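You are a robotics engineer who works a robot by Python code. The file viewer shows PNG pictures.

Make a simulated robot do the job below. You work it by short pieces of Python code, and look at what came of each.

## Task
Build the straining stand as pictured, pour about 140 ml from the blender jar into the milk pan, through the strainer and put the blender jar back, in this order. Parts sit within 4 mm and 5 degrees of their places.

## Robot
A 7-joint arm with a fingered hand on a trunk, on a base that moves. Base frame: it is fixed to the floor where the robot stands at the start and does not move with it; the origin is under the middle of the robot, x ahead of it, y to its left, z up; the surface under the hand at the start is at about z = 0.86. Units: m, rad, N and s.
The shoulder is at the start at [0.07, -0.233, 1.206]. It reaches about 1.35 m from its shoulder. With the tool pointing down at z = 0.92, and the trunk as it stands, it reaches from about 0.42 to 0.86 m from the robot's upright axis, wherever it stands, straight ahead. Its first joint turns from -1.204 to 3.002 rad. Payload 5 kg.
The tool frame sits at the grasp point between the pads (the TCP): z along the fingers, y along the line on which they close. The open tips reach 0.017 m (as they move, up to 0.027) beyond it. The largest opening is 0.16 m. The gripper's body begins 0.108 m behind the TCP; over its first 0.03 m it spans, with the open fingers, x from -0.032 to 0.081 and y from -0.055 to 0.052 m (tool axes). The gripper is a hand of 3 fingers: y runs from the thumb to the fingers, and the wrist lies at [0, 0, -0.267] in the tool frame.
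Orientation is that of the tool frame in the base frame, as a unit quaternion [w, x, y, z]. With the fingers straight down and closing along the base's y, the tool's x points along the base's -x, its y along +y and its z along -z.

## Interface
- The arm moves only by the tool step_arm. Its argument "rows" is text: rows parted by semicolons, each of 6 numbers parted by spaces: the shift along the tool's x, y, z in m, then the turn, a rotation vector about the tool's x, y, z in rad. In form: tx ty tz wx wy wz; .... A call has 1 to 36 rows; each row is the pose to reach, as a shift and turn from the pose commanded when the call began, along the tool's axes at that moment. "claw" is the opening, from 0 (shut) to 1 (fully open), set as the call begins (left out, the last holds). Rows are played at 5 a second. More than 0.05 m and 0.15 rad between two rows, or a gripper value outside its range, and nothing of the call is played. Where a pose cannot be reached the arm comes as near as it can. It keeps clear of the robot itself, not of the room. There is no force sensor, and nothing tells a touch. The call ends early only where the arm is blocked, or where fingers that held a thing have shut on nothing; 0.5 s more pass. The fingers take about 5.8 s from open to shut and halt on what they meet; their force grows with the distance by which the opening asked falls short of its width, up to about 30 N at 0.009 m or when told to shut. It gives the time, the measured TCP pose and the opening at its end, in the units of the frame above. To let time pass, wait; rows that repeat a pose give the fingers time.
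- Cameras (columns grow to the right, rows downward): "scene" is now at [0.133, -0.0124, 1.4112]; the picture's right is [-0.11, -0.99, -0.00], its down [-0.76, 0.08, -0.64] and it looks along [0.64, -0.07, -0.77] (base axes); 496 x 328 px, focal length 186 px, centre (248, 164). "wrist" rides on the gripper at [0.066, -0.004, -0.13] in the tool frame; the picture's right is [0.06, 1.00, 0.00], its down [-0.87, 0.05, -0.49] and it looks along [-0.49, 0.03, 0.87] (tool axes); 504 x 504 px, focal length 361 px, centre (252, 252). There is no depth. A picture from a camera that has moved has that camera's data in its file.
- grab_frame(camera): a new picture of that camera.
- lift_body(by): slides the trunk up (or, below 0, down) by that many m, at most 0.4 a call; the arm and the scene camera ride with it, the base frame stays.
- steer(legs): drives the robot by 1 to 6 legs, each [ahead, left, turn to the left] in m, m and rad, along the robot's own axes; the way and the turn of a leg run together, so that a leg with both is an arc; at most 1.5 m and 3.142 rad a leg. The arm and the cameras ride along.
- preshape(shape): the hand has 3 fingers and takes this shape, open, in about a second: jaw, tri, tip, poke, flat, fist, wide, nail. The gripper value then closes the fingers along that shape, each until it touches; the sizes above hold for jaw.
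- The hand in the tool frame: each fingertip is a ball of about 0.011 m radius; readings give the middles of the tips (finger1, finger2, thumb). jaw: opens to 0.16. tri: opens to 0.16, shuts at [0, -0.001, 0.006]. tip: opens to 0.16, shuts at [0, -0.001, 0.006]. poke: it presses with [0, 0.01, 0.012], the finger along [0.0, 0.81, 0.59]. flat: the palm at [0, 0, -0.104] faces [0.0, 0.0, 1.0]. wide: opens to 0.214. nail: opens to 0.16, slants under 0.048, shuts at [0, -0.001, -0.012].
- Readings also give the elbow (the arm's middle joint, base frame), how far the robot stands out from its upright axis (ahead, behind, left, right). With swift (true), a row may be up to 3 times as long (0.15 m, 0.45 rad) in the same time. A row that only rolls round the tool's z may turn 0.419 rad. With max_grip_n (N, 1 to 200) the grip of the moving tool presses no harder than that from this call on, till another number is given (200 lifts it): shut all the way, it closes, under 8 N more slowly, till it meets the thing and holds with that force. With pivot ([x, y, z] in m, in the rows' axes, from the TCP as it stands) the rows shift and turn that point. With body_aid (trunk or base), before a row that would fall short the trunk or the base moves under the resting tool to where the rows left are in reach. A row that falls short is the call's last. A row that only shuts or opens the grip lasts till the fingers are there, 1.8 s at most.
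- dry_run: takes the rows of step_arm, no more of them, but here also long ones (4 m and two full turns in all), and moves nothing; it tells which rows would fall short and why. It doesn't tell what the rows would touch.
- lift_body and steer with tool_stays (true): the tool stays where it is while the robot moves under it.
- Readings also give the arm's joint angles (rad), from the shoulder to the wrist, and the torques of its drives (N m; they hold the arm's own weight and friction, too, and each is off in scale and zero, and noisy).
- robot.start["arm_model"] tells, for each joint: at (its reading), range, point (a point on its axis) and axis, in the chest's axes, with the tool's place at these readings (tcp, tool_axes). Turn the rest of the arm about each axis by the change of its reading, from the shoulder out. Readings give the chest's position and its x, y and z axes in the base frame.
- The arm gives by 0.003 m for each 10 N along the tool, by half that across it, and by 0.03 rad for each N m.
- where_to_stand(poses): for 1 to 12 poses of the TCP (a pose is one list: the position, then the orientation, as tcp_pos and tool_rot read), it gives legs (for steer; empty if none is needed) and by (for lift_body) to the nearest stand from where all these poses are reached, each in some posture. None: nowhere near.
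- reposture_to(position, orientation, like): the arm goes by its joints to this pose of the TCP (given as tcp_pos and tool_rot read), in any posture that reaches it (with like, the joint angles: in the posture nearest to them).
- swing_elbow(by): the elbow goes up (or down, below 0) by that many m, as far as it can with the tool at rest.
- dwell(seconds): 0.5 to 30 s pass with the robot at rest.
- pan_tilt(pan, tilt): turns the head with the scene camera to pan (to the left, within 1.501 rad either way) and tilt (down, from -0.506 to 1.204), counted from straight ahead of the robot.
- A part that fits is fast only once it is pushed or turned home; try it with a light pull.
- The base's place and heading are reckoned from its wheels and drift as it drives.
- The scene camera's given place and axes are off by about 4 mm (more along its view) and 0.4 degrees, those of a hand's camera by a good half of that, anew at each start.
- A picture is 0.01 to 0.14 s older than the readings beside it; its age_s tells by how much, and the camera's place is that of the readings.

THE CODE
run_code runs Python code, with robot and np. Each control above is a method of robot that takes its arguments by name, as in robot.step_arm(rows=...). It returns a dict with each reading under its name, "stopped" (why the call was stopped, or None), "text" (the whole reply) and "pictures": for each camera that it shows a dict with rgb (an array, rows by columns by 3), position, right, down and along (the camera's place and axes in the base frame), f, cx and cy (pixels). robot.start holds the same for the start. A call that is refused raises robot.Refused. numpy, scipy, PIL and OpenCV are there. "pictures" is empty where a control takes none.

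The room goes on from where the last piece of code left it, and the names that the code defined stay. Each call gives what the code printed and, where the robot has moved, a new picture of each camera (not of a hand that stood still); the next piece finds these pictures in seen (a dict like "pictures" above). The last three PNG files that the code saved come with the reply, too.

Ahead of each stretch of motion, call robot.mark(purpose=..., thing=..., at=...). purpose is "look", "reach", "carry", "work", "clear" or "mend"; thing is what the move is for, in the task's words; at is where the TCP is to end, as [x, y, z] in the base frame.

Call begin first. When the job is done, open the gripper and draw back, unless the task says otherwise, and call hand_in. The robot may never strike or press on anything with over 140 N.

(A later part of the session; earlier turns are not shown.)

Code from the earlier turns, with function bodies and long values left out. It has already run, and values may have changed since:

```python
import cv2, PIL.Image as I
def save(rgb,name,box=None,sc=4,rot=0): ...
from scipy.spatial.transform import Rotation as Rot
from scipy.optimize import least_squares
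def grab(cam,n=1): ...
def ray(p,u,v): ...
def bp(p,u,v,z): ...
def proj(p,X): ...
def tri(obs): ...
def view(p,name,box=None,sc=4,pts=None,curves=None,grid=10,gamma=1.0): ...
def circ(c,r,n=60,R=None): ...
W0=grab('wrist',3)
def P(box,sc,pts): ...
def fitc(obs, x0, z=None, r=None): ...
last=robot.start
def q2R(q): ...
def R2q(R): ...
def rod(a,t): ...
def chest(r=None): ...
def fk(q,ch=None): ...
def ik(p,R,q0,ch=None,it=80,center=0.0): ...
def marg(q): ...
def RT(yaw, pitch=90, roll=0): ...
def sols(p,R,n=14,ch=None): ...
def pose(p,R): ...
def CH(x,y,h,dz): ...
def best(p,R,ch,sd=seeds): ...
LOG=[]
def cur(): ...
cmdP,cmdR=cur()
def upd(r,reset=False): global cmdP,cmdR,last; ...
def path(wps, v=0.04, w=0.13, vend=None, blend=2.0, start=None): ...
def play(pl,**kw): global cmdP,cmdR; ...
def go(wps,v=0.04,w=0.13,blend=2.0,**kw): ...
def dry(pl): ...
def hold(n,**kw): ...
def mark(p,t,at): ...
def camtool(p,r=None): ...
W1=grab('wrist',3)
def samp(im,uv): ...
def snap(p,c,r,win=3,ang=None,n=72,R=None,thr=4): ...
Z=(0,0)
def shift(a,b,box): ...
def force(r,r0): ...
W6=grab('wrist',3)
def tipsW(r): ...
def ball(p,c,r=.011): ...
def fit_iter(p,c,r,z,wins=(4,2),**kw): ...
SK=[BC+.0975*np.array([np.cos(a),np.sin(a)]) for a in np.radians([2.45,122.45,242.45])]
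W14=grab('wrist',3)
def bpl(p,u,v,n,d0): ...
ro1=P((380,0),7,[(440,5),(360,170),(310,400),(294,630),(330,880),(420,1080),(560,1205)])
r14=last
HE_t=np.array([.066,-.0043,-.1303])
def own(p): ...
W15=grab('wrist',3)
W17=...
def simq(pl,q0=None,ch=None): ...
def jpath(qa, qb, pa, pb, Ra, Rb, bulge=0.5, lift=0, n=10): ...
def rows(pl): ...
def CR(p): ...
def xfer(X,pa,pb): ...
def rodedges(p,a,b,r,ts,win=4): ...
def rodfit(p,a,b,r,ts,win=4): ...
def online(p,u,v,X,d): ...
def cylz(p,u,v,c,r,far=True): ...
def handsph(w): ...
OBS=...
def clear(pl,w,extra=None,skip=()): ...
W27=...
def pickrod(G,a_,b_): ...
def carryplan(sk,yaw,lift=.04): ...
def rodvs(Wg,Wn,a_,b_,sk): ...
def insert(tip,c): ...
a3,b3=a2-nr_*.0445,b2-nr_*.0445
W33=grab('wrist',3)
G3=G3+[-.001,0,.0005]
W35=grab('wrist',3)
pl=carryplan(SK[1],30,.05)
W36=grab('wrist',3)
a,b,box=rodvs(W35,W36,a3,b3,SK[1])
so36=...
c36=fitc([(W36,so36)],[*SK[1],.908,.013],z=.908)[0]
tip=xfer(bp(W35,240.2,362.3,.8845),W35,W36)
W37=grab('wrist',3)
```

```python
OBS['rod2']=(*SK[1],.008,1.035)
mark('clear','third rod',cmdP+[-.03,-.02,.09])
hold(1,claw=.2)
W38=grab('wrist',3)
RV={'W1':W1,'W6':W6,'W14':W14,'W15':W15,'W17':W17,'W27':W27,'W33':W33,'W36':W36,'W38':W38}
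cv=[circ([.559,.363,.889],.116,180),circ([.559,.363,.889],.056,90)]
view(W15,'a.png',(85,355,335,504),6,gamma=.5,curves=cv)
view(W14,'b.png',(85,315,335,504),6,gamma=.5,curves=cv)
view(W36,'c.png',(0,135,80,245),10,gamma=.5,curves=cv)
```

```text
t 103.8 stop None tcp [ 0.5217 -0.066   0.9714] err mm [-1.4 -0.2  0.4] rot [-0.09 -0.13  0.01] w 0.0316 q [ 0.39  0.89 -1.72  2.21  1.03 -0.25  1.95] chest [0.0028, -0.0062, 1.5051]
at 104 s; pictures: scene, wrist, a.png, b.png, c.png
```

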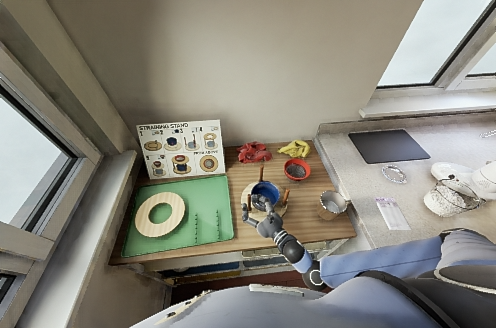

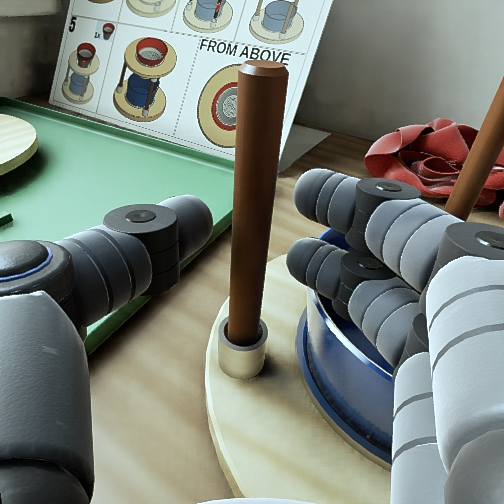

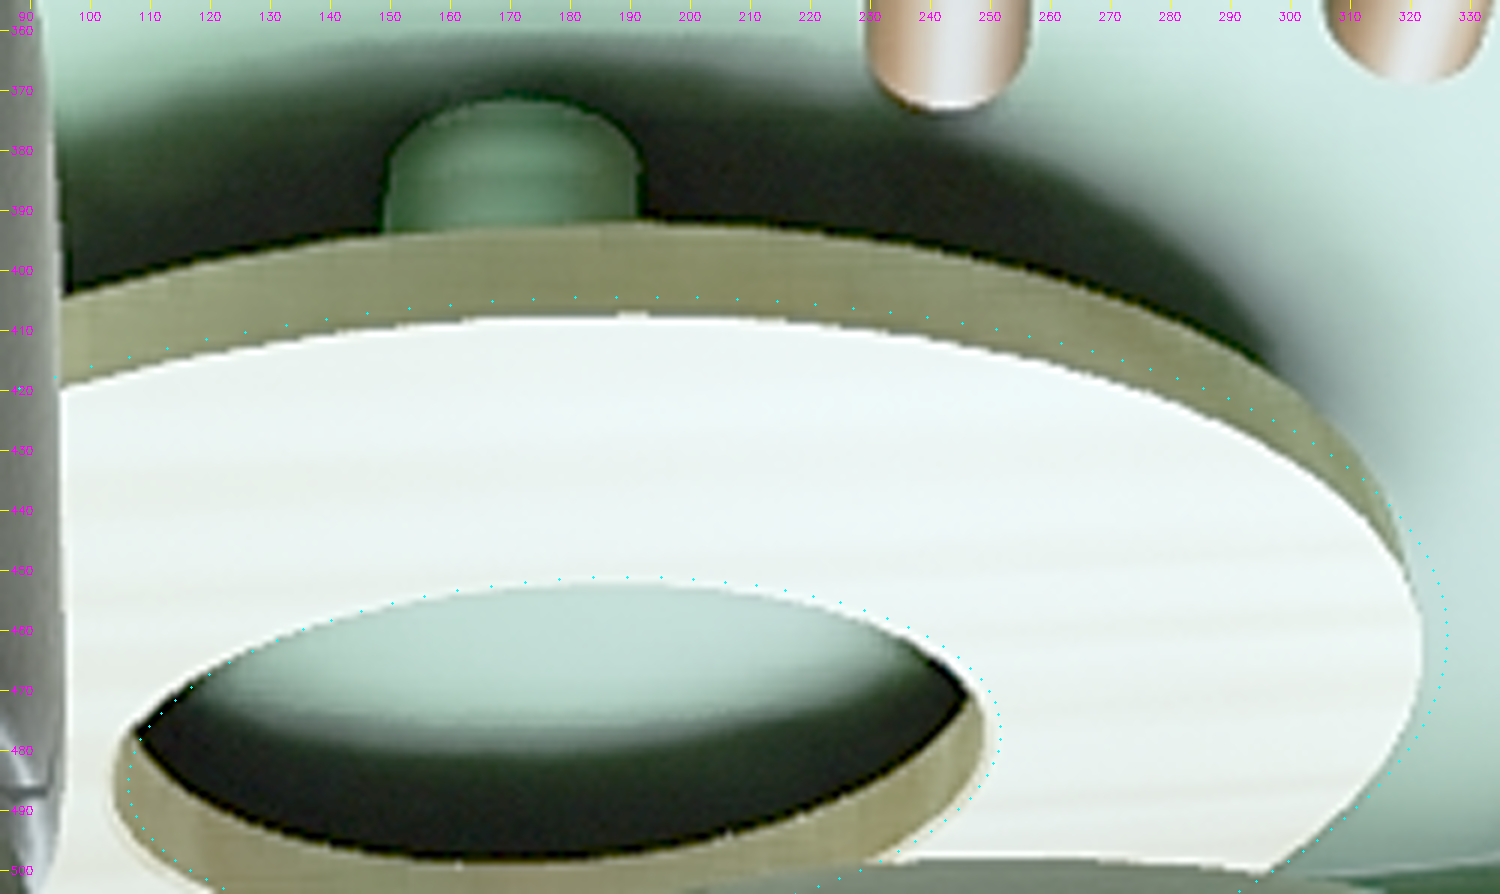

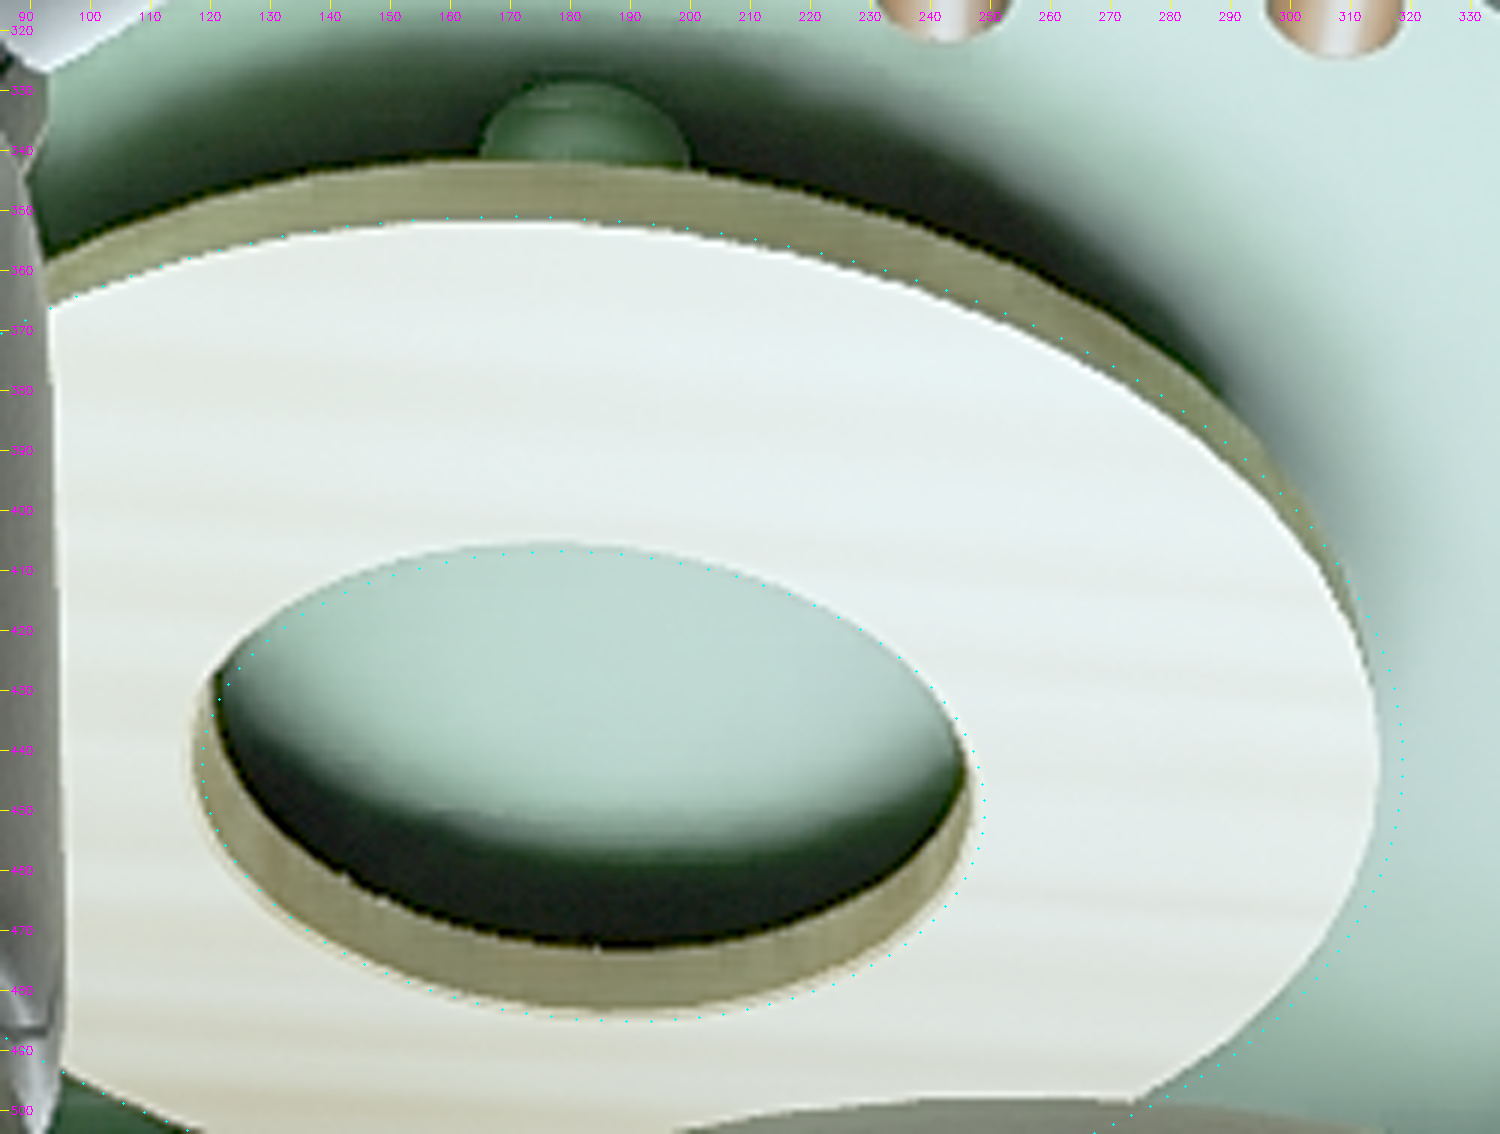

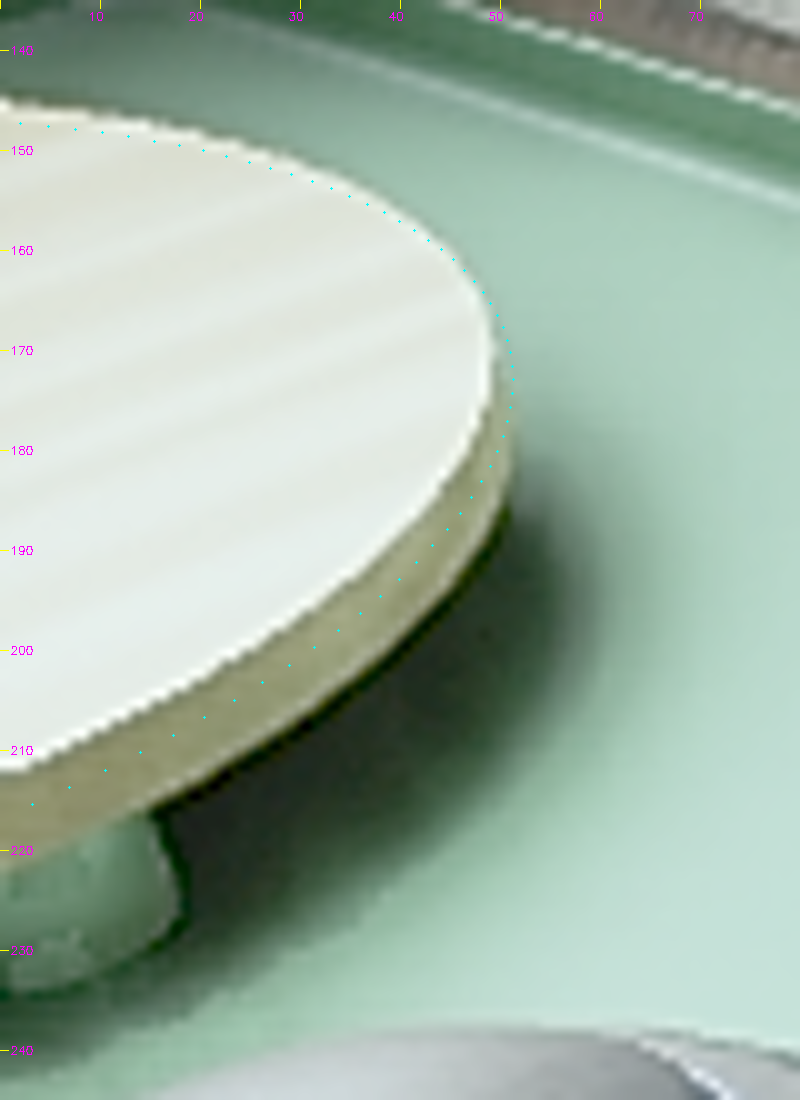

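```python
B15=(85,355);B14=(85,315);B36=(0,135)
RO=[ # (picture, feature, points)
(W15,'ot',P(B15,6,[(70,387),(250,345),(450,320),(630,314),(850,329),(1050,367),(1250,445),(1380,540),(1422,640),(1390,760),(1300,848)])),
(W15,'ob',P(B15,6,[(70,295),(250,251),(450,229),(650,222),(850,236),(1050,272),(1250,358)])),
(W15,'it',P(B15,6,[(200,678),(350,616),(500,590),(620,583),(760,596),(900,643),(986,735),(940,822),(113,780),(160,858)])),
(W15,'sk',P(B15,6,[(388,168),(410,131),(460,104),(520,96),(580,106),(625,135),(641,175)])),
(W14,'ot',P(B14,6,[(60,305),(250,243),(500,221),(750,244),(950,300),(1150,395),(1300,530),(1380,760),(1330,920),(1180,1070),(90,1082)])),
(W14,'ob',P(B14,6,[(60,253),(250,183),(450,159),(750,179),(950,234),(1150,338)])),
(W14,'it',P(B14,6,[(250,630),(400,561),(560,542),(720,567),(870,640),(975,800),(920,915),(800,983),(630,1012),(450,988),(290,912),(192,760)])),
(W14,'sk',P(B14,6,[(481,146),(510,104),(575,81),(640,94),(680,130)])),
(W36,'ot',P(B36,10,[(10,102),(200,133),(350,185),(450,255),(494,345),(450,470),(350,575),(200,680),(40,760)])),
(W36,'ob',P(B36,10,[(500,510),(440,600),(300,715),(150,805),(20,862)])),
(W36,'sk',P(B36,10,[(183,915),(150,955),(80,985),(20,993)])),
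(W1,'ot',ro1),(W1,'it',P((380,0),7,[(862,280),(812,500),(860,725)])),
(W1,'ob',P((380,0),7,[(395,5),(325,190),(265,450),(257,630),(295,880)])),
(W1,'sk',P((380,0),7,[(295,256),(255,305),(238,370),(262,440)])),
(W6,'sk',P(Z,3,[(1480,75),(1445,108),(1430,152),(1448,200)])),(W6,'ob',P(Z,3,[(1503,40),(1462,160),(1441,310),(1455,440),(1490,528)])),(W6,'ot',P(Z,3,[(1505,130),(1478,230),(1469,330),(1500,485)])),
(W27,'sk',P(Z,3,[(280,1040),(300,1019),(335,1011),(370,1022),(392,1048)])),(W27,'ot',P(Z,3,[(300,1104),(450,1106),(600,1138),(720,1202),(785,1310),(740,1400),(600,1472),(400,1502)])),(W27,'it',P(Z,3,[(300,1247),(370,1242),(500,1266),(582,1338),(520,1400),(380,1427)])),(W27,'ob',P(Z,3,[(300,1066),(450,1067),(600,1100),(700,1155)]))]
pics=[W15,W14,W36,W1,W6,W27]
def pert(p,x):
    q=dict(p);R=Rot.from_rotvec(x[3:]).as_matrix();q['position']=p['position']+x[:3]
    for k in ('right','down','along'): q[k]=R@p[k]
    return q
def resR(x):
    cx,cy,zt,th,ro,ri,zb_,Rs,ang=x[:9];o=[]
    pp={id(p):pert(p,x[9+6*i:15+6*i]) for i,p in enumerate(pics)}
    F_={'ot':(cx,cy,zt,ro),'ob':(cx,cy,zt-th,ro),'it':(cx,cy,zt,ri),'sk':(cx+Rs*np.cos(ang),cy+Rs*np.sin(ang),zb_,.013)}
    for p,f,pts in RO:
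        q=pp[id(p)];c=F_[f]
        for u,v in pts:
            g=lambda u,v:np.linalg.norm(bp(q,u,v,c[2])[:2]-c[:2])-c[3]
            g0=g(u,v);o.append(g0/np.hypot(g(u+1,v)-g0,g(u,v+1)-g0)/.4)
    e=x[9:].reshape(-1,6);return np.r_[o,(e[:,:3]/.0013).ravel(),(e[:,3:]/.004).ravel()]
s=least_squares(resR,np.r_[.56,.363,.891,.01,.115,.056,.867,.0975,-1.55,np.zeros(36)],x_scale=.001)
print(s.x[:9],np.degrees(s.x[8]),np.sqrt(np.mean(s.fun**2)));print(np.sqrt(np.diag(np.linalg.inv(s.jac.T@s.jac)))[:9]);print(s.x[9:].reshape(-1,6)*1000)
RING=s.x[:9].copy()
```

```text
[ 0.5591  0.3557  0.8937  0.0101  0.1114  0.0544  0.8676  0.0965 -1.5049] -86.22683718281276 1.1857850319328567
[0.0008 0.0018 0.0012 0.0001 0.0006 0.0003 0.0013 0.0007 0.0023]
[[-1.6235  0.5143  0.0765  2.8662 -5.5259  1.548 ]
 [-0.0198  1.041  -0.4241  2.502   1.8199  1.5473]
 [ 0.6343  0.7576 -0.1403 -1.6685  2.0963 -1.0924]
 [ 0.6416 -0.6533 -0.4242 -0.9525 -4.7895  4.8796]
 [ 1.4193 -1.5564 -0.2715 -2.5388 -0.0709 -4.581 ]
 [-1.0519 -0.1032  1.1834 -2.1511 -6.3139 -0.2662]]
at 104 s; pictures: none, as the robot has not moved
```

```python
phi=RING[8];ur=np.array([np.cos(phi),np.sin(phi),0])
GR=np.array([RING[0],RING[1],.8943])+.0812*ur;Rr=RT(np.degrees(phi)-90);print(GR,Rr[:,1],ur)
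pa=cmdP+[-.026,-.015,.092];qa=simq([(pa,cmdR)])[-1][0]
qb,e=ik(GR+[0,0,.09],Rr,[1.7,0,-2.1,1.8,-.9,0,2.]);print(qb,e)
pl=path([(pa,None,.035)]+jpath(qa,qb,pa,GR+[0,0,.09],cmdR,Rr,.0,.03)+[(GR+[0,0,.035],Rr,.03)],w=.148,blend=1.5)
for (q,e),(p,R) in list(zip(simq(pl),pl))[1::3]:
    f=fk(q);print(p.round(3),q.round(2),round(e,4),f[2][3].round(2),f[2][4].round(2))
clear(pl,.032);clear(pl[2:],.08);dry(pl+[(GR,Rr),(GR+[0,0,.19],Rr),(np.array([.538,-.218,1.085]),RT(152.5)),(np.array([.538,-.218,1.04]),RT(152.5))])
```

```text
[0.5644 0.2747 0.8943] [-0.0658  0.9978  0.    ] [ 0.0658 -0.9978  0.    ]
[ 1.7368 -0.2202 -2.1166  1.6796 -0.9771  0.1038  1.8193] 4.773453631875415e-05
[ 0.512 -0.072  1.012] [ 0.4   0.93 -1.72  2.3   1.03 -0.28  1.92] 0.0 [ 0.21 -0.66  1.17] [ 0.21 -0.26  1.04]
[ 0.502 -0.054  1.064] [ 0.5   1.02 -1.74  2.36  0.85 -0.19  1.94] 0.0 [ 0.22 -0.69  1.22] [ 0.23 -0.29  1.08]
[ 0.512 -0.     1.065] [ 0.71  1.03 -1.77  2.23  0.5   0.07  2.  ] 0.0 [ 0.27 -0.7   1.26] [ 0.34 -0.32  1.07]
[0.522 0.052 1.061] [ 0.94  0.94 -1.79  2.11  0.17  0.27  1.92] 0.0 [ 0.35 -0.67  1.29] [ 0.46 -0.3   1.11]
[0.532 0.103 1.052] [ 1.17  0.79 -1.84  2.01 -0.15  0.35  1.79] 0.0 [ 0.45 -0.61  1.33] [ 0.57 -0.23  1.17]
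[0.541 0.153 1.037] [ 1.38  0.57 -1.91  1.94 -0.42  0.31  1.69] 0.0 [ 0.55 -0.51  1.4 ] [ 0.63 -0.12  1.25]
[0.551 0.203 1.018] [ 1.56  0.29 -1.98  1.86 -0.66  0.21  1.67] 0.0 [ 0.62 -0.37  1.48] [0.64 0.03 1.32]
[0.56  0.252 0.995] [ 1.68 -0.04 -2.05  1.76 -0.9   0.11  1.75] 0.0 [ 0.63 -0.18  1.55] [0.59 0.19 1.35]
[0.564 0.275 0.939] [ 1.66 -0.22 -2.14  1.63 -0.98  0.05  1.78] 0.0 [ 0.61 -0.08  1.53] [0.56 0.27 1.3 ]
{'rod1': (0.08, 13, 44), 'pan': (0.012, 0, 14), 'jar': (0.092, 9, 46), 'strainer': (0.154, 11, 45), 'table': (0.046, 26, 0), 'rod3': (0.016, 10, 44), 'rod2': (-0.005, 11, 36)}
{'rod1': (0.08, 11, 44), 'pan': (0.073, 0, 14), 'jar': (0.092, 7, 46), 'strainer': (0.154, 9, 45), 'table': (0.046, 24, 0), 'rod3': (0.016, 8, 44), 'rod2': (-0.005, 9, 36)}
31 every row is in reach
fingertips at the last pose, as now bent (base frame): [[0.536, -0.188, 1.035], [0.563, -0.201, 1.035], [0.524, -0.243, 1.036]]
at 104 s; pictures: scene, wrist
```

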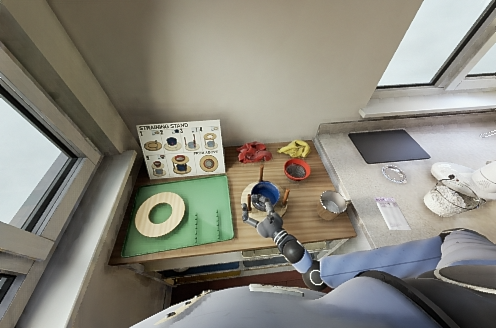

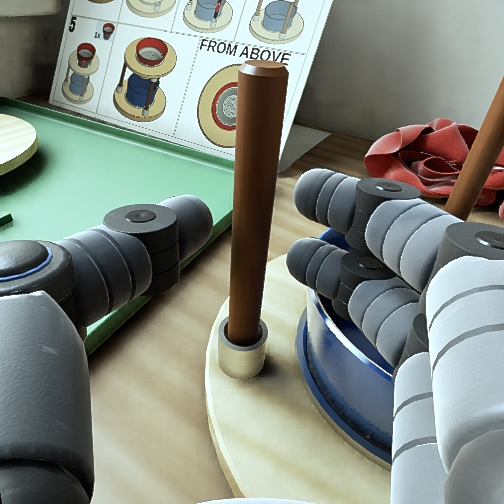

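```python
pl=path([(pa,None,.035)]+jpath(qa,qb,pa,GR+[0,0,.10],cmdR,Rr,.15,.085)+[(GR+[0,0,.035],Rr,.03)],w=.148,blend=1.5)
print(max(q[3] for q,e in simq(pl)))
clear(pl,.032);cl=clear(pl[4:],.08)
t=robot.dry_run(rows=rows(pl))['text'];print(t)
if cl>.018 and 'every row' in t:
    mark('reach','ring',GR)
    play(pl,claw=.49)
    W39=grab('wrist',3);S39=grab('scene',3)
    view(W39,'a.png',None,3,grid=20,curves=[circ(RING[:3],RING[4],120),circ(RING[:3],RING[5],60)])
    view(S39,'b.png',(220,150,370,240),8)
```

```text
2.4034113428069563
{'rod1': (0.122, 0, 2), 'pan': (0.012, 0, 14), 'jar': (0.137, 8, 47), 'strainer': (0.194, 0, 19), 'table': (0.046, 26, 0), 'rod3': (0.068, 1, 19), 'rod2': (0.007, 0, 24)}
{'rod1': (0.129, 0, 14), 'pan': (0.113, 0, 14), 'jar': (0.137, 4, 47), 'strainer': (0.223, 6, 45), 'table': (0.046, 22, 0), 'rod3': (0.077, 6, 45), 'rod2': (0.025, 0, 12)}
every row is in reach
fingertips at the last pose, as now bent (base frame): [[0.546, 0.299, 0.923], [0.575, 0.302, 0.923], [0.564, 0.246, 0.924]]
t 109.8 stop None tcp [0.562  0.2748 0.9285] err mm [-2.4  0.1 -0.8] rot [-0.34 -0.13  0.13] w 0.0776 q [ 1.62 -0.22 -2.12  1.64 -1.02  0.01  1.78] chest [0.0068, -0.0011, 1.5065]
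at 110 s; pictures: scene, wrist, a.png, b.png
```

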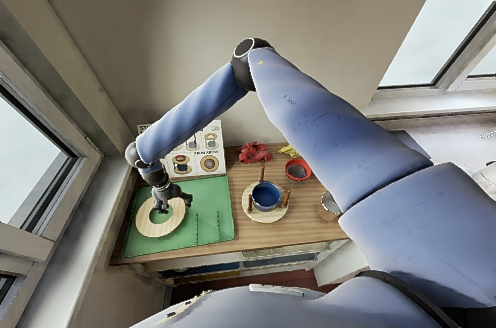

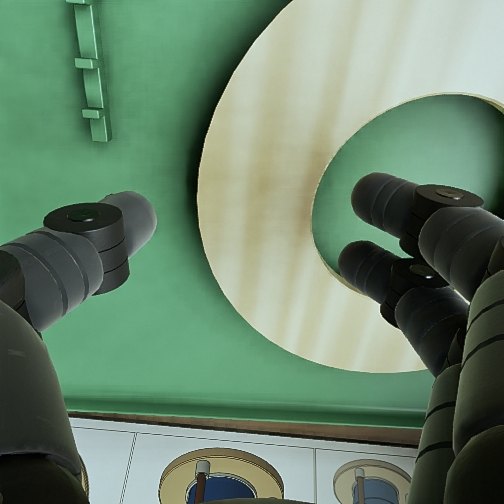

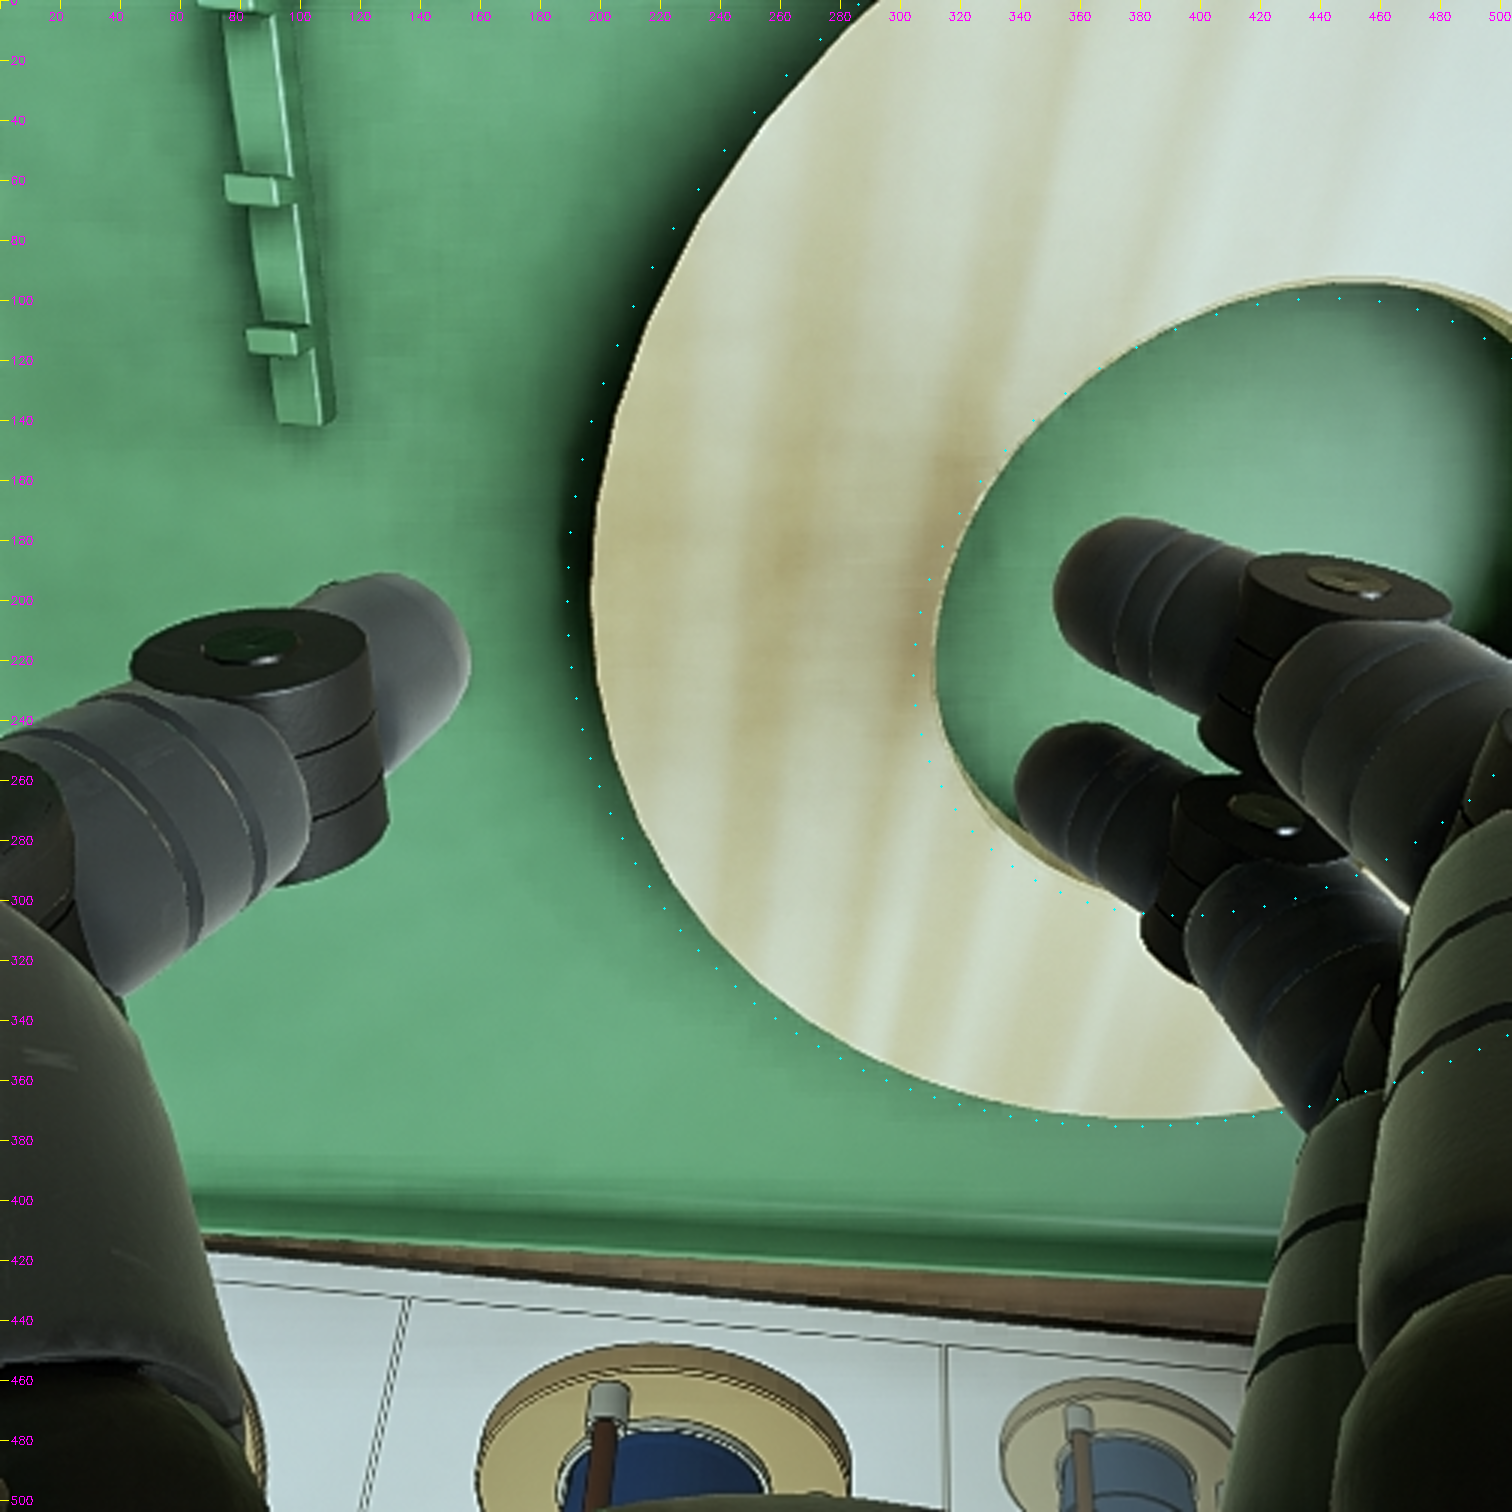

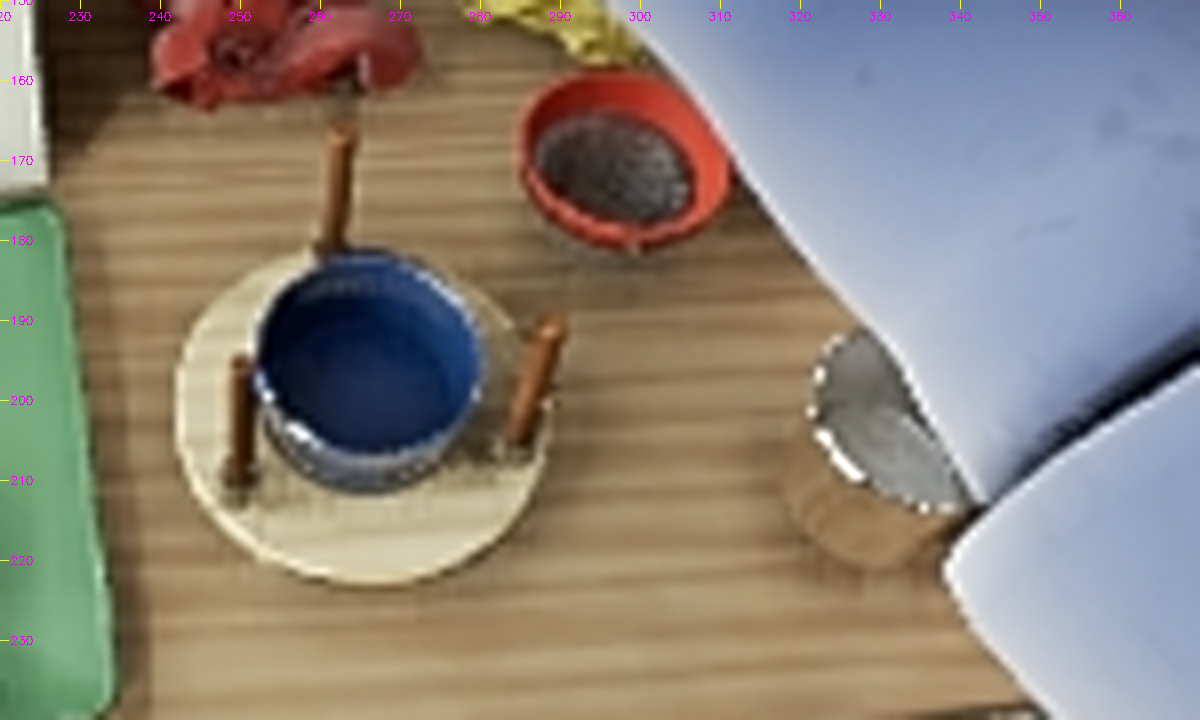

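```python
def ringpts(p,c,z,win=8):
    a=fit_iter(p,c,RING[4],z,wins=(win,3),ang=[(205,350)],n=144)[2]
    b=fit_iter(p,c,RING[5],z,wins=(win,3),ang=[(175,295)],n=144)[2]
    return a,b
po,pi_=ringpts(W39,[.557,.358],.8937)
for W in (W39,own(W39)):
  print(W['position'])
  for z in (.891,.8937,.896):
    print(z,fitc([(W,po)],[.557,.358,z,.111],z=z),fitc([(W,pi_)],[.557,.358,z,.054],z=z))
print('rack',tri([(W39,320/3,425/3),(W15,592/3,984/3),(W14,206.4,282)]),tri([(W39,278/3,423/3),(W15,592/3,958/3),(W14,207.2,273.4),(W1,352.8,20.8)]))
RO+=[(W39,'ot',po[::4]),(W39,'it',P(Z,3,[(932,660),(985,485),(1100,367),(1230,299),(1365,276),(1460,288),(965,795),(1050,872)]))];pics.append(W39)
s=least_squares(resR,np.r_[RING,np.zeros(42)],x_scale=.001)
print(s.x[:9],np.degrees(s.x[8]),np.sqrt(np.mean(s.fun**2)));print(s.x[9:].reshape(-1,6)*1000)
```

```text
[0.4971 0.267  1.0581]
0.891 (array([0.5578, 0.3606, 0.891 , 0.1128]), np.float64(0.20444150578633083)) (array([0.5574, 0.36  , 0.891 , 0.0549]), np.float64(0.18308439888886763))
0.8937 (array([0.5568, 0.3591, 0.8937, 0.1109]), np.float64(0.20444150578633505)) (array([0.5564, 0.3585, 0.8937, 0.054 ]), np.float64(0.18308439888887534))
0.896 (array([0.556 , 0.3578, 0.896 , 0.1094]), np.float64(0.20444150578633366)) (array([0.5556, 0.3572, 0.896 , 0.0533]), np.float64(0.18308439888886255))
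[0.4986 0.2667 1.0595]
0.891 (array([0.5598, 0.361 , 0.891 , 0.1137]), np.float64(0.20444150578634704)) (array([0.5594, 0.3604, 0.891 , 0.0554]), np.float64(0.18308439888885594))
0.8937 (array([0.5589, 0.3595, 0.8937, 0.1119]), np.float64(0.20444150578634399)) (array([0.5584, 0.3589, 0.8937, 0.0545]), np.float64(0.1830843988888602))
0.896 (array([0.558 , 0.3582, 0.896 , 0.1103]), np.float64(0.20444150578634088)) (array([0.5576, 0.3576, 0.896 , 0.0537]), np.float64(0.18308439888885855))
rack (array([0.5498, 0.1984, 0.8711]), [array([0.43, 3.67]), array([ 1.79, -1.02]), array([1.05, 0.33])]) (array([0.5495, 0.1914, 0.8714]), [array([0.15, 2.  ]), array([ 2.72, -0.56]), array([1.23, 0.67]), array([-0.63,  2.13])])
[ 0.5586  0.3583  0.8924  0.0104  0.1122  0.0554  0.8659  0.0973 -1.5033] -86.13287826375057 1.3473548693546862
[[-2.0608  0.1607  0.2689  1.5077 -5.7006  1.5408]
 [-0.4802  0.8958 -0.2725  3.1533  1.7115  2.1107]
 [ 0.0472  0.3474 -0.4051 -1.8255  1.6797  0.2493]
 [ 0.4301  0.8455 -1.4877 -0.7431 -4.5851  4.3705]
 [ 1.2606 -1.0287  0.0961 -1.703  -0.5322 -3.4083]
 [-1.0681 -0.1037  0.7805 -1.6472 -5.4638  2.4918]
 [ 1.8712 -1.1169  1.0197 -3.1324  3.828  -2.2679]]
at 110 s; pictures: none, as the robot has not moved
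```

```python
RING=s.x[:9].copy()
GR=np.array([.559,.360,.8932])+.0817*ur
ft=np.array(last['fingertips']);r0=last
go([(GR,None,.012)],blend=1)
W40=grab('wrist',4);r40=last
def ringfit(W,c,z):
    po,pi_=ringpts(W,c,z)
    def res(x):
        return [np.linalg.norm(bp(W,u,v,x[2])[:2]-x[:2])-r for pts,r in ((po,.1122),(pi_,.0547)) for u,v in pts]
    s=least_squares(res,[c[0],c[1],z],x_scale=.001);return s.x,np.std(s.fun)
c40,e=ringfit(own(W40),[.559,.36],.893);print(c40,e,last['fingertips'],force(last,r0))
if np.linalg.norm(c40-[.559,.36,.893])<.0025 and np.abs(np.array(last['fingertips'])-ft).max()<.002:
    hold(1,claw=.25,max_grip_n=200);print(last['fingertips'],force(last,r0))
    W41=grab('wrist',4);r41=last
    print(ringfit(own(W41),[.559,.36],.893))
```

```text
t 111.2 stop None tcp [0.5628 0.2784 0.8919] err mm [-1.6 -0.1 -1.3] rot [-0.34 -0.13  0.13] w 0.0776 q [ 1.5  -0.19 -2.05  1.57 -1.11 -0.08  1.7 ] chest [0.0072, -0.001, 1.5046]
[0.5587 0.3599 0.8927] 0.000320707278944835 [[0.0157, 0.0487, 0.0061], [-0.0148, 0.05, 0.0063], [0.0003, -0.0513, 0.0049]] [ 2.6 -0.3 -0.4]
t 112.8 stop None tcp [0.5629 0.2786 0.892 ] err mm [-1.5  0.1 -1.2] rot [-0.11 -0.    0.13] w 0.0542 q [ 1.5  -0.19 -2.05  1.58 -1.11 -0.08  1.7 ] chest [0.0072, -0.0009, 1.5045]
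[[0.0149, 0.0383, 0.0051], [-0.0143, 0.0372, 0.0064], [-0.0004, -0.0366, 0.0036]] [ 3.3  0.3 -0.5]
(array([0.5586, 0.3602, 0.8932]), np.float64(0.0003958780150868938))
at 113 s; pictures: scene, wrist
```

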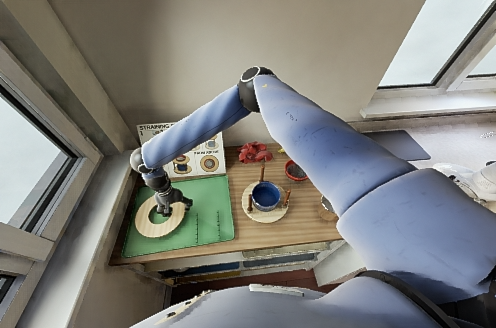

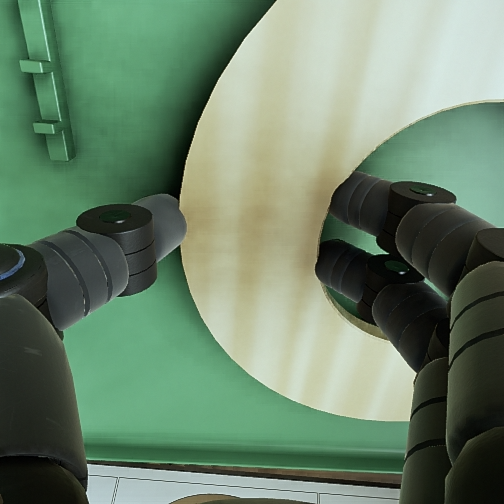

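```python
mark('carry','ring',[.538,-.218,1.045])
go([(GR+[0,0,.025],None,.01)],blend=1)
print(last['fingertips'],force(last,r0))
W42=grab('wrist',4)
def ringpose(W,Wref=None):
    # edge points of the held ring, judged as if seen from the camera pose at the grip
    q=dict(W40);q['rgb']=W['rgb'];c=ringfit(W40,[.557,.36],.892)[0]
    po=fit_iter(q,c,.1122,c[2],wins=(10,3),ang=[(205,262),(282,355)],n=240)[2]
    pi_=fit_iter(q,c,.0547,c[2],wins=(10,3),ang=[(170,235),(305,335)],n=240)[2]
    def res(x):
        n=Rot.from_rotvec([x[3],x[4],0]).apply([0,0,1])
        return [np.linalg.norm(bpl(q,u,v,n,x[:3])-x[:3])-r for pts,r in ((po,.1122),(pi_,.0547)) for u,v in pts]
    s=least_squares(res,[*c,0,0],x_scale=.001);return s.x[:3],np.degrees(s.x[3:]),round(float(np.std(s.fun)),5)
for W in (W40,W41,W42): print(ringpose(W))
g=lambda W:cv2.cvtColor(W['rgb'],cv2.COLOR_RGB2GRAY)
I.fromarray(cv2.resize(np.stack([g(W40),g(W42),g(W42)],-1),None,fx=3,fy=3,interpolation=cv2.INTER_CUBIC)).save('a.png')
```

```text
t 114.1 stop None tcp [0.5617 0.2783 0.9179] err mm [-2.7 -0.2 -0.3] rot [-0.33 -0.36  0.24] w 0.0541 q [ 1.53 -0.18 -2.03  1.61 -1.13 -0.06  1.72] chest [0.0073, -0.0008, 1.5045]
[[0.0149, 0.0383, 0.0051], [-0.0154, 0.0373, 0.0058], [-0.0004, -0.0366, 0.0036]] [ 1.6 -0.1 -1.3]
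(array([0.5568, 0.3593, 0.8904]), array([-0.189 , -0.9238]), 0.00015)
(array([0.5558, 0.3603, 0.8908]), array([-0.6652, -0.7213]), 0.00012)
(array([0.5553, 0.3606, 0.8896]), array([-1.6044, -0.6348]), 0.00026)
at 114 s; pictures: scene, wrist, a.png
```

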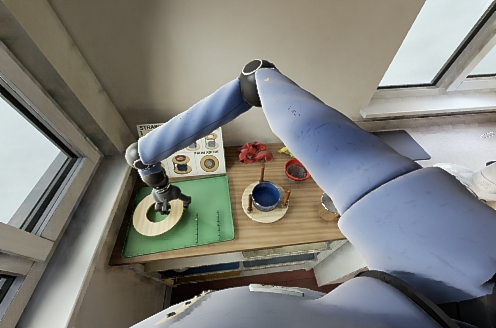

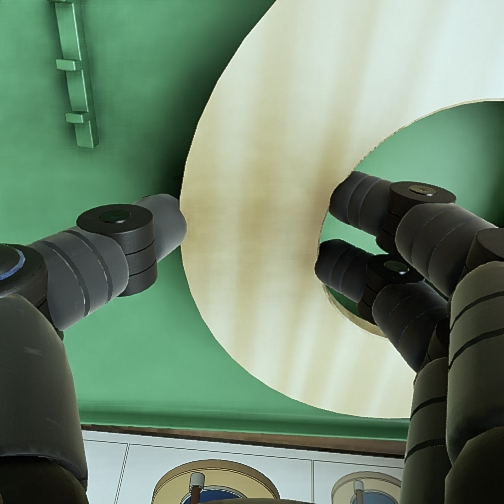

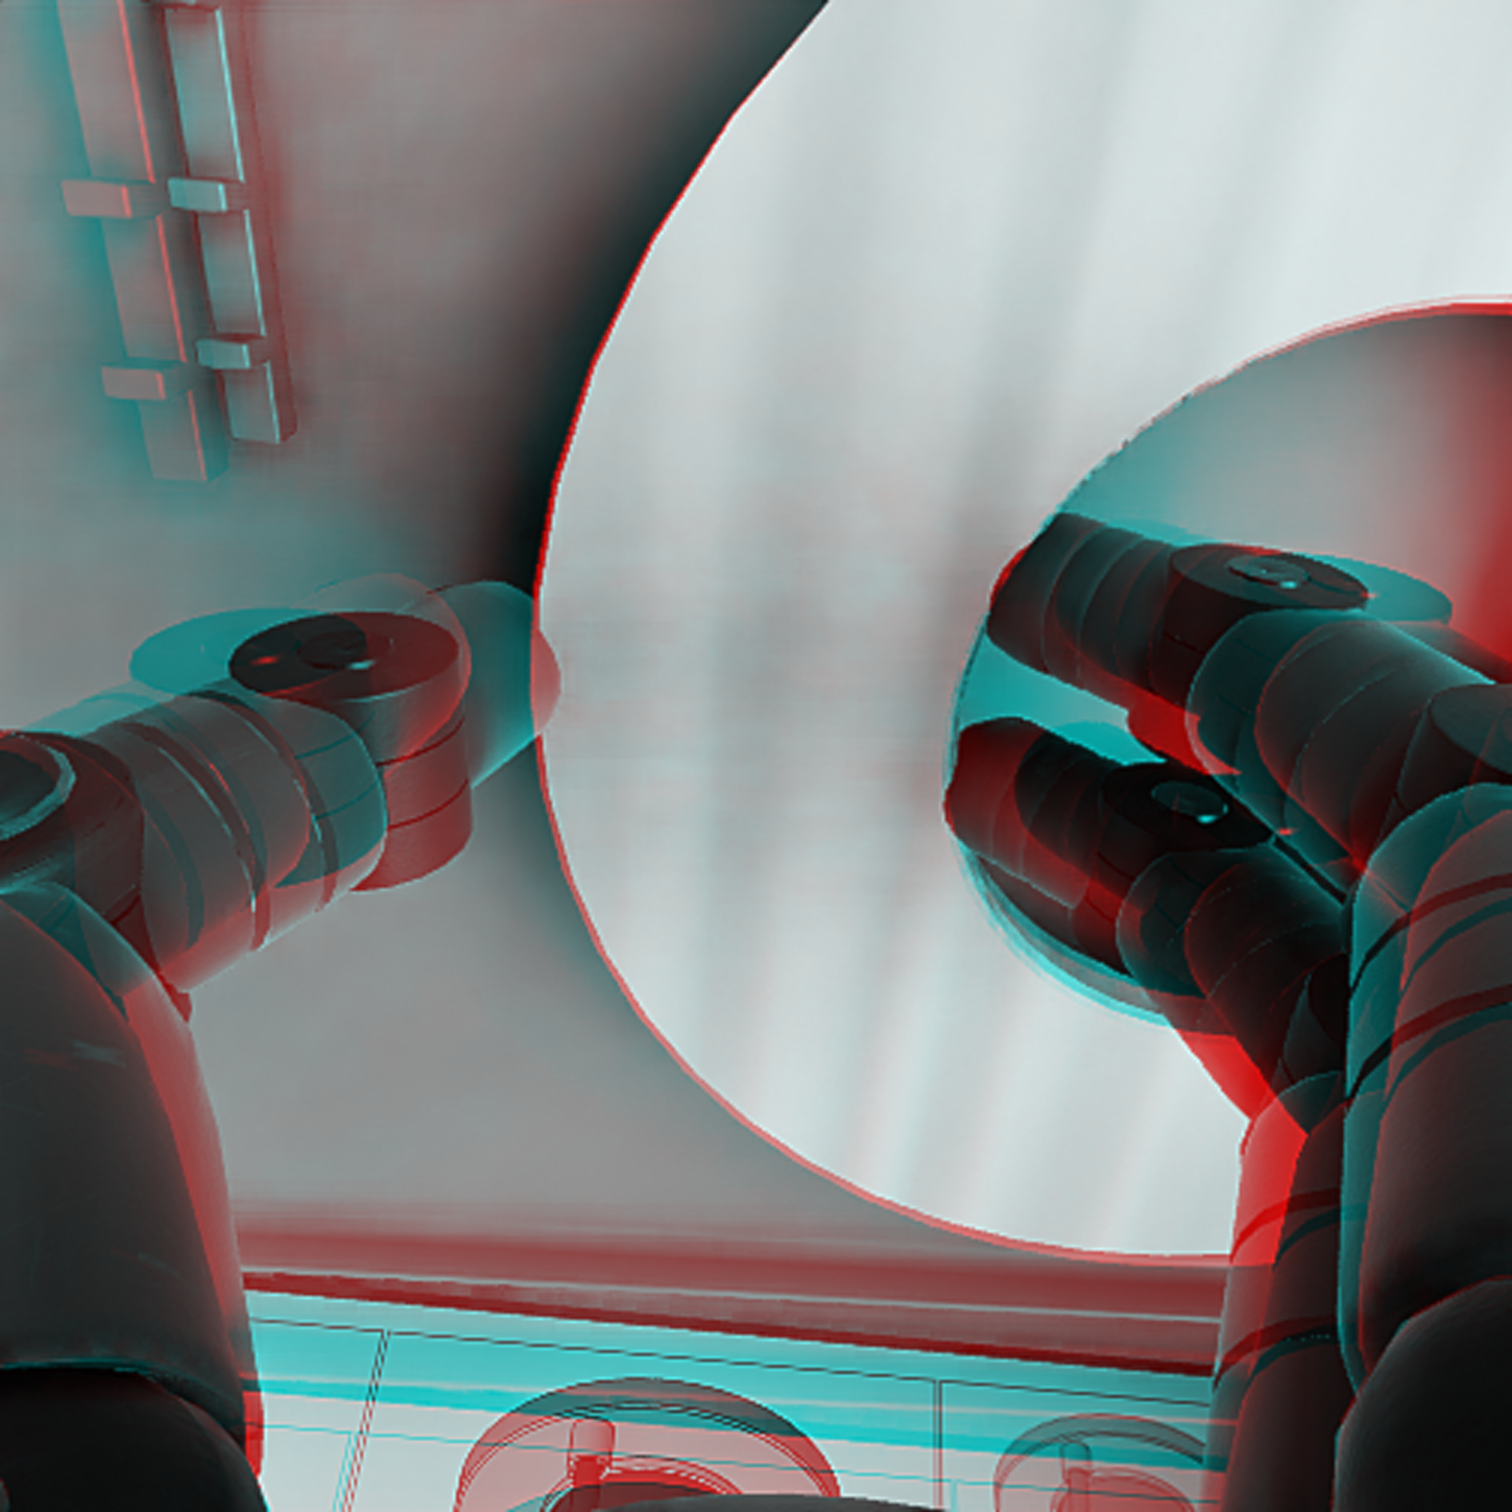

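```python
def facets(W,q=None,c=None):
    if q is None: q=dict(W40);q['rgb']=W['rgb'];c=ringfit(W40,[.557,.36],.892)[0]
    cc,e,_=fit_iter(q,c,.1122,c[2],wins=(10,3),ang=[(205,262),(282,355)],n=240)
    po=snap(q,cc[:3],cc[3],3,ang=[(205,262),(282,350)],n=1800)
    X=np.array([bp(q,u,v,c[2]) for u,v in po])-cc[:3];a=np.degrees(np.arctan2(X[:,1],X[:,0]));r=np.hypot(X[:,0],X[:,1])
    r=r-np.polyval(np.polyfit(a,r,6),a)
    sp={N:np.mean(r*np.exp(1j*N*np.radians(a))) for N in range(24,100)};N=max(sp,key=lambda k:abs(sp[k]))
    ph=np.degrees(np.angle(sp[N]))/N;ph+=360/N*round((-86-ph)/(360/N))
    return N,round(abs(sp[N])*2e3,3),round(ph,2),cc
print(facets(W39,W39,np.array([.557,.359,.893])))
for W in (W40,W41,W42): print(facets(W))
print([np.degrees(Rot.from_matrix(CR(W)@CR(W40).T).as_rotvec()).round(2) for W in (W39,W41,W42)])
```

```text
(48, np.float64(0.086), np.float64(-86.51), array([0.5571, 0.3596, 0.893 , 0.1115]))
(48, np.float64(0.099), np.float64(-86.32), array([0.5568, 0.36  , 0.8919, 0.1126]))
(48, np.float64(0.085), np.float64(-85.73), array([0.5563, 0.3605, 0.8919, 0.1125]))
(48, np.float64(0.101), np.float64(-85.31), array([0.5559, 0.3592, 0.8919, 0.1112]))
[array([ 0.06,  0.01, -0.04]), array([ 0.08, -0.06, -0.1 ]), array([-0.13, -0.2 , -0.13])]
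at 114 s; pictures: none, as the robot has not moved
```

```python
HE_R=np.mean([camtool(W,r)[1] for W,r in ((W0,robot.start),(W1,LOG[0]),(W14,r14),(W40,r40),(W41,r41))],0);HE_R=Rot.from_matrix(HE_R).as_matrix()
def ringtarget(cen,tiltx,tilty,ang,ztop):
    Rring=Rot.from_rotvec(np.radians([tiltx,tilty,0])).as_matrix()@rod([0,0,1],np.radians(ang))
    Dl=rod([0,0,1],np.radians(-117.6))@Rring.T
    Rc=Dl@Rot.from_matrix(CR(W40)).as_matrix();pc=np.array([.5755,-.146,ztop])+Dl@(W40['position']-cen)
    return pc,Rc
ZT=1.034+.0102
pc,Rc=ringtarget(np.array([.5555,.3602,.8907]),-1.2,0,-85.3,ZT)
Rt=Rc@HE_R.T;Pt=pc-Rt@HE_t+[.0015,0,.0005];print(Pt,Rt)
pl=path([(GR+[-.01,-.02,.17],None),(GR+[-.015,-.10,.205],rod([0,0,1],-.08)@cmdR),(Pt+[0,0,.053],Rt),(Pt+[0,0,.026],Rt,.012)],v=.035)
dry(pl);play(pl);print(last['fingertips'])
W43=grab('wrist',4);S43=grab('scene',3)
print(ringpose(W43),facets(W43))
print(W43['position']-pc,np.degrees(Rot.from_matrix(CR(W43)@Rc.T).as_rotvec()))
view(W43,'a.png',None,3,grid=20,gamma=.7,curves=[circ([.5755,-.146,.941],.0679),circ([.5755,-.146,.888],.0566),circ([.5755,-.146,.882],.118)])
view(S43,'b.png',(220,130,330,240),10)
```

```text
[ 0.5385 -0.219   1.0446] [[-0.8802  0.4746  0.0091]
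 [ 0.4746  0.8801  0.0127]
 [-0.002   0.0155 -0.9999]]
23 every row is in reach
fingertips at the last pose, as now bent (base frame): [[0.543, -0.178, 1.066], [0.569, -0.193, 1.066], [0.521, -0.252, 1.067]]
t 119.7 stop None tcp [ 0.5377 -0.2191  1.0715] err mm [-0.8 -0.1  0.9] rot [ 0.05 -0.15  0.21] w 0.0541 q [ 1.81  0.8  -2.08  2.33 -1.21 -0.12  1.96] chest [0.006, -0.0068, 1.5046]
[[0.0149, 0.0383, 0.0051], [-0.0154, 0.0373, 0.0058], [-0.0004, -0.0366, 0.0036]]
(array([0.5557, 0.3599, 0.8907]), array([-0.4042, -0.0758]), 0.00055) (48, np.float64(0.074), np.float64(-84.88), array([0.5559, 0.3588, 0.8919, 0.1108]))
[-0.0002  0.0007  0.0268] [-0.0061 -0.1704  0.2004]
at 120 s; pictures: scene, wrist, a.png, b.png
```

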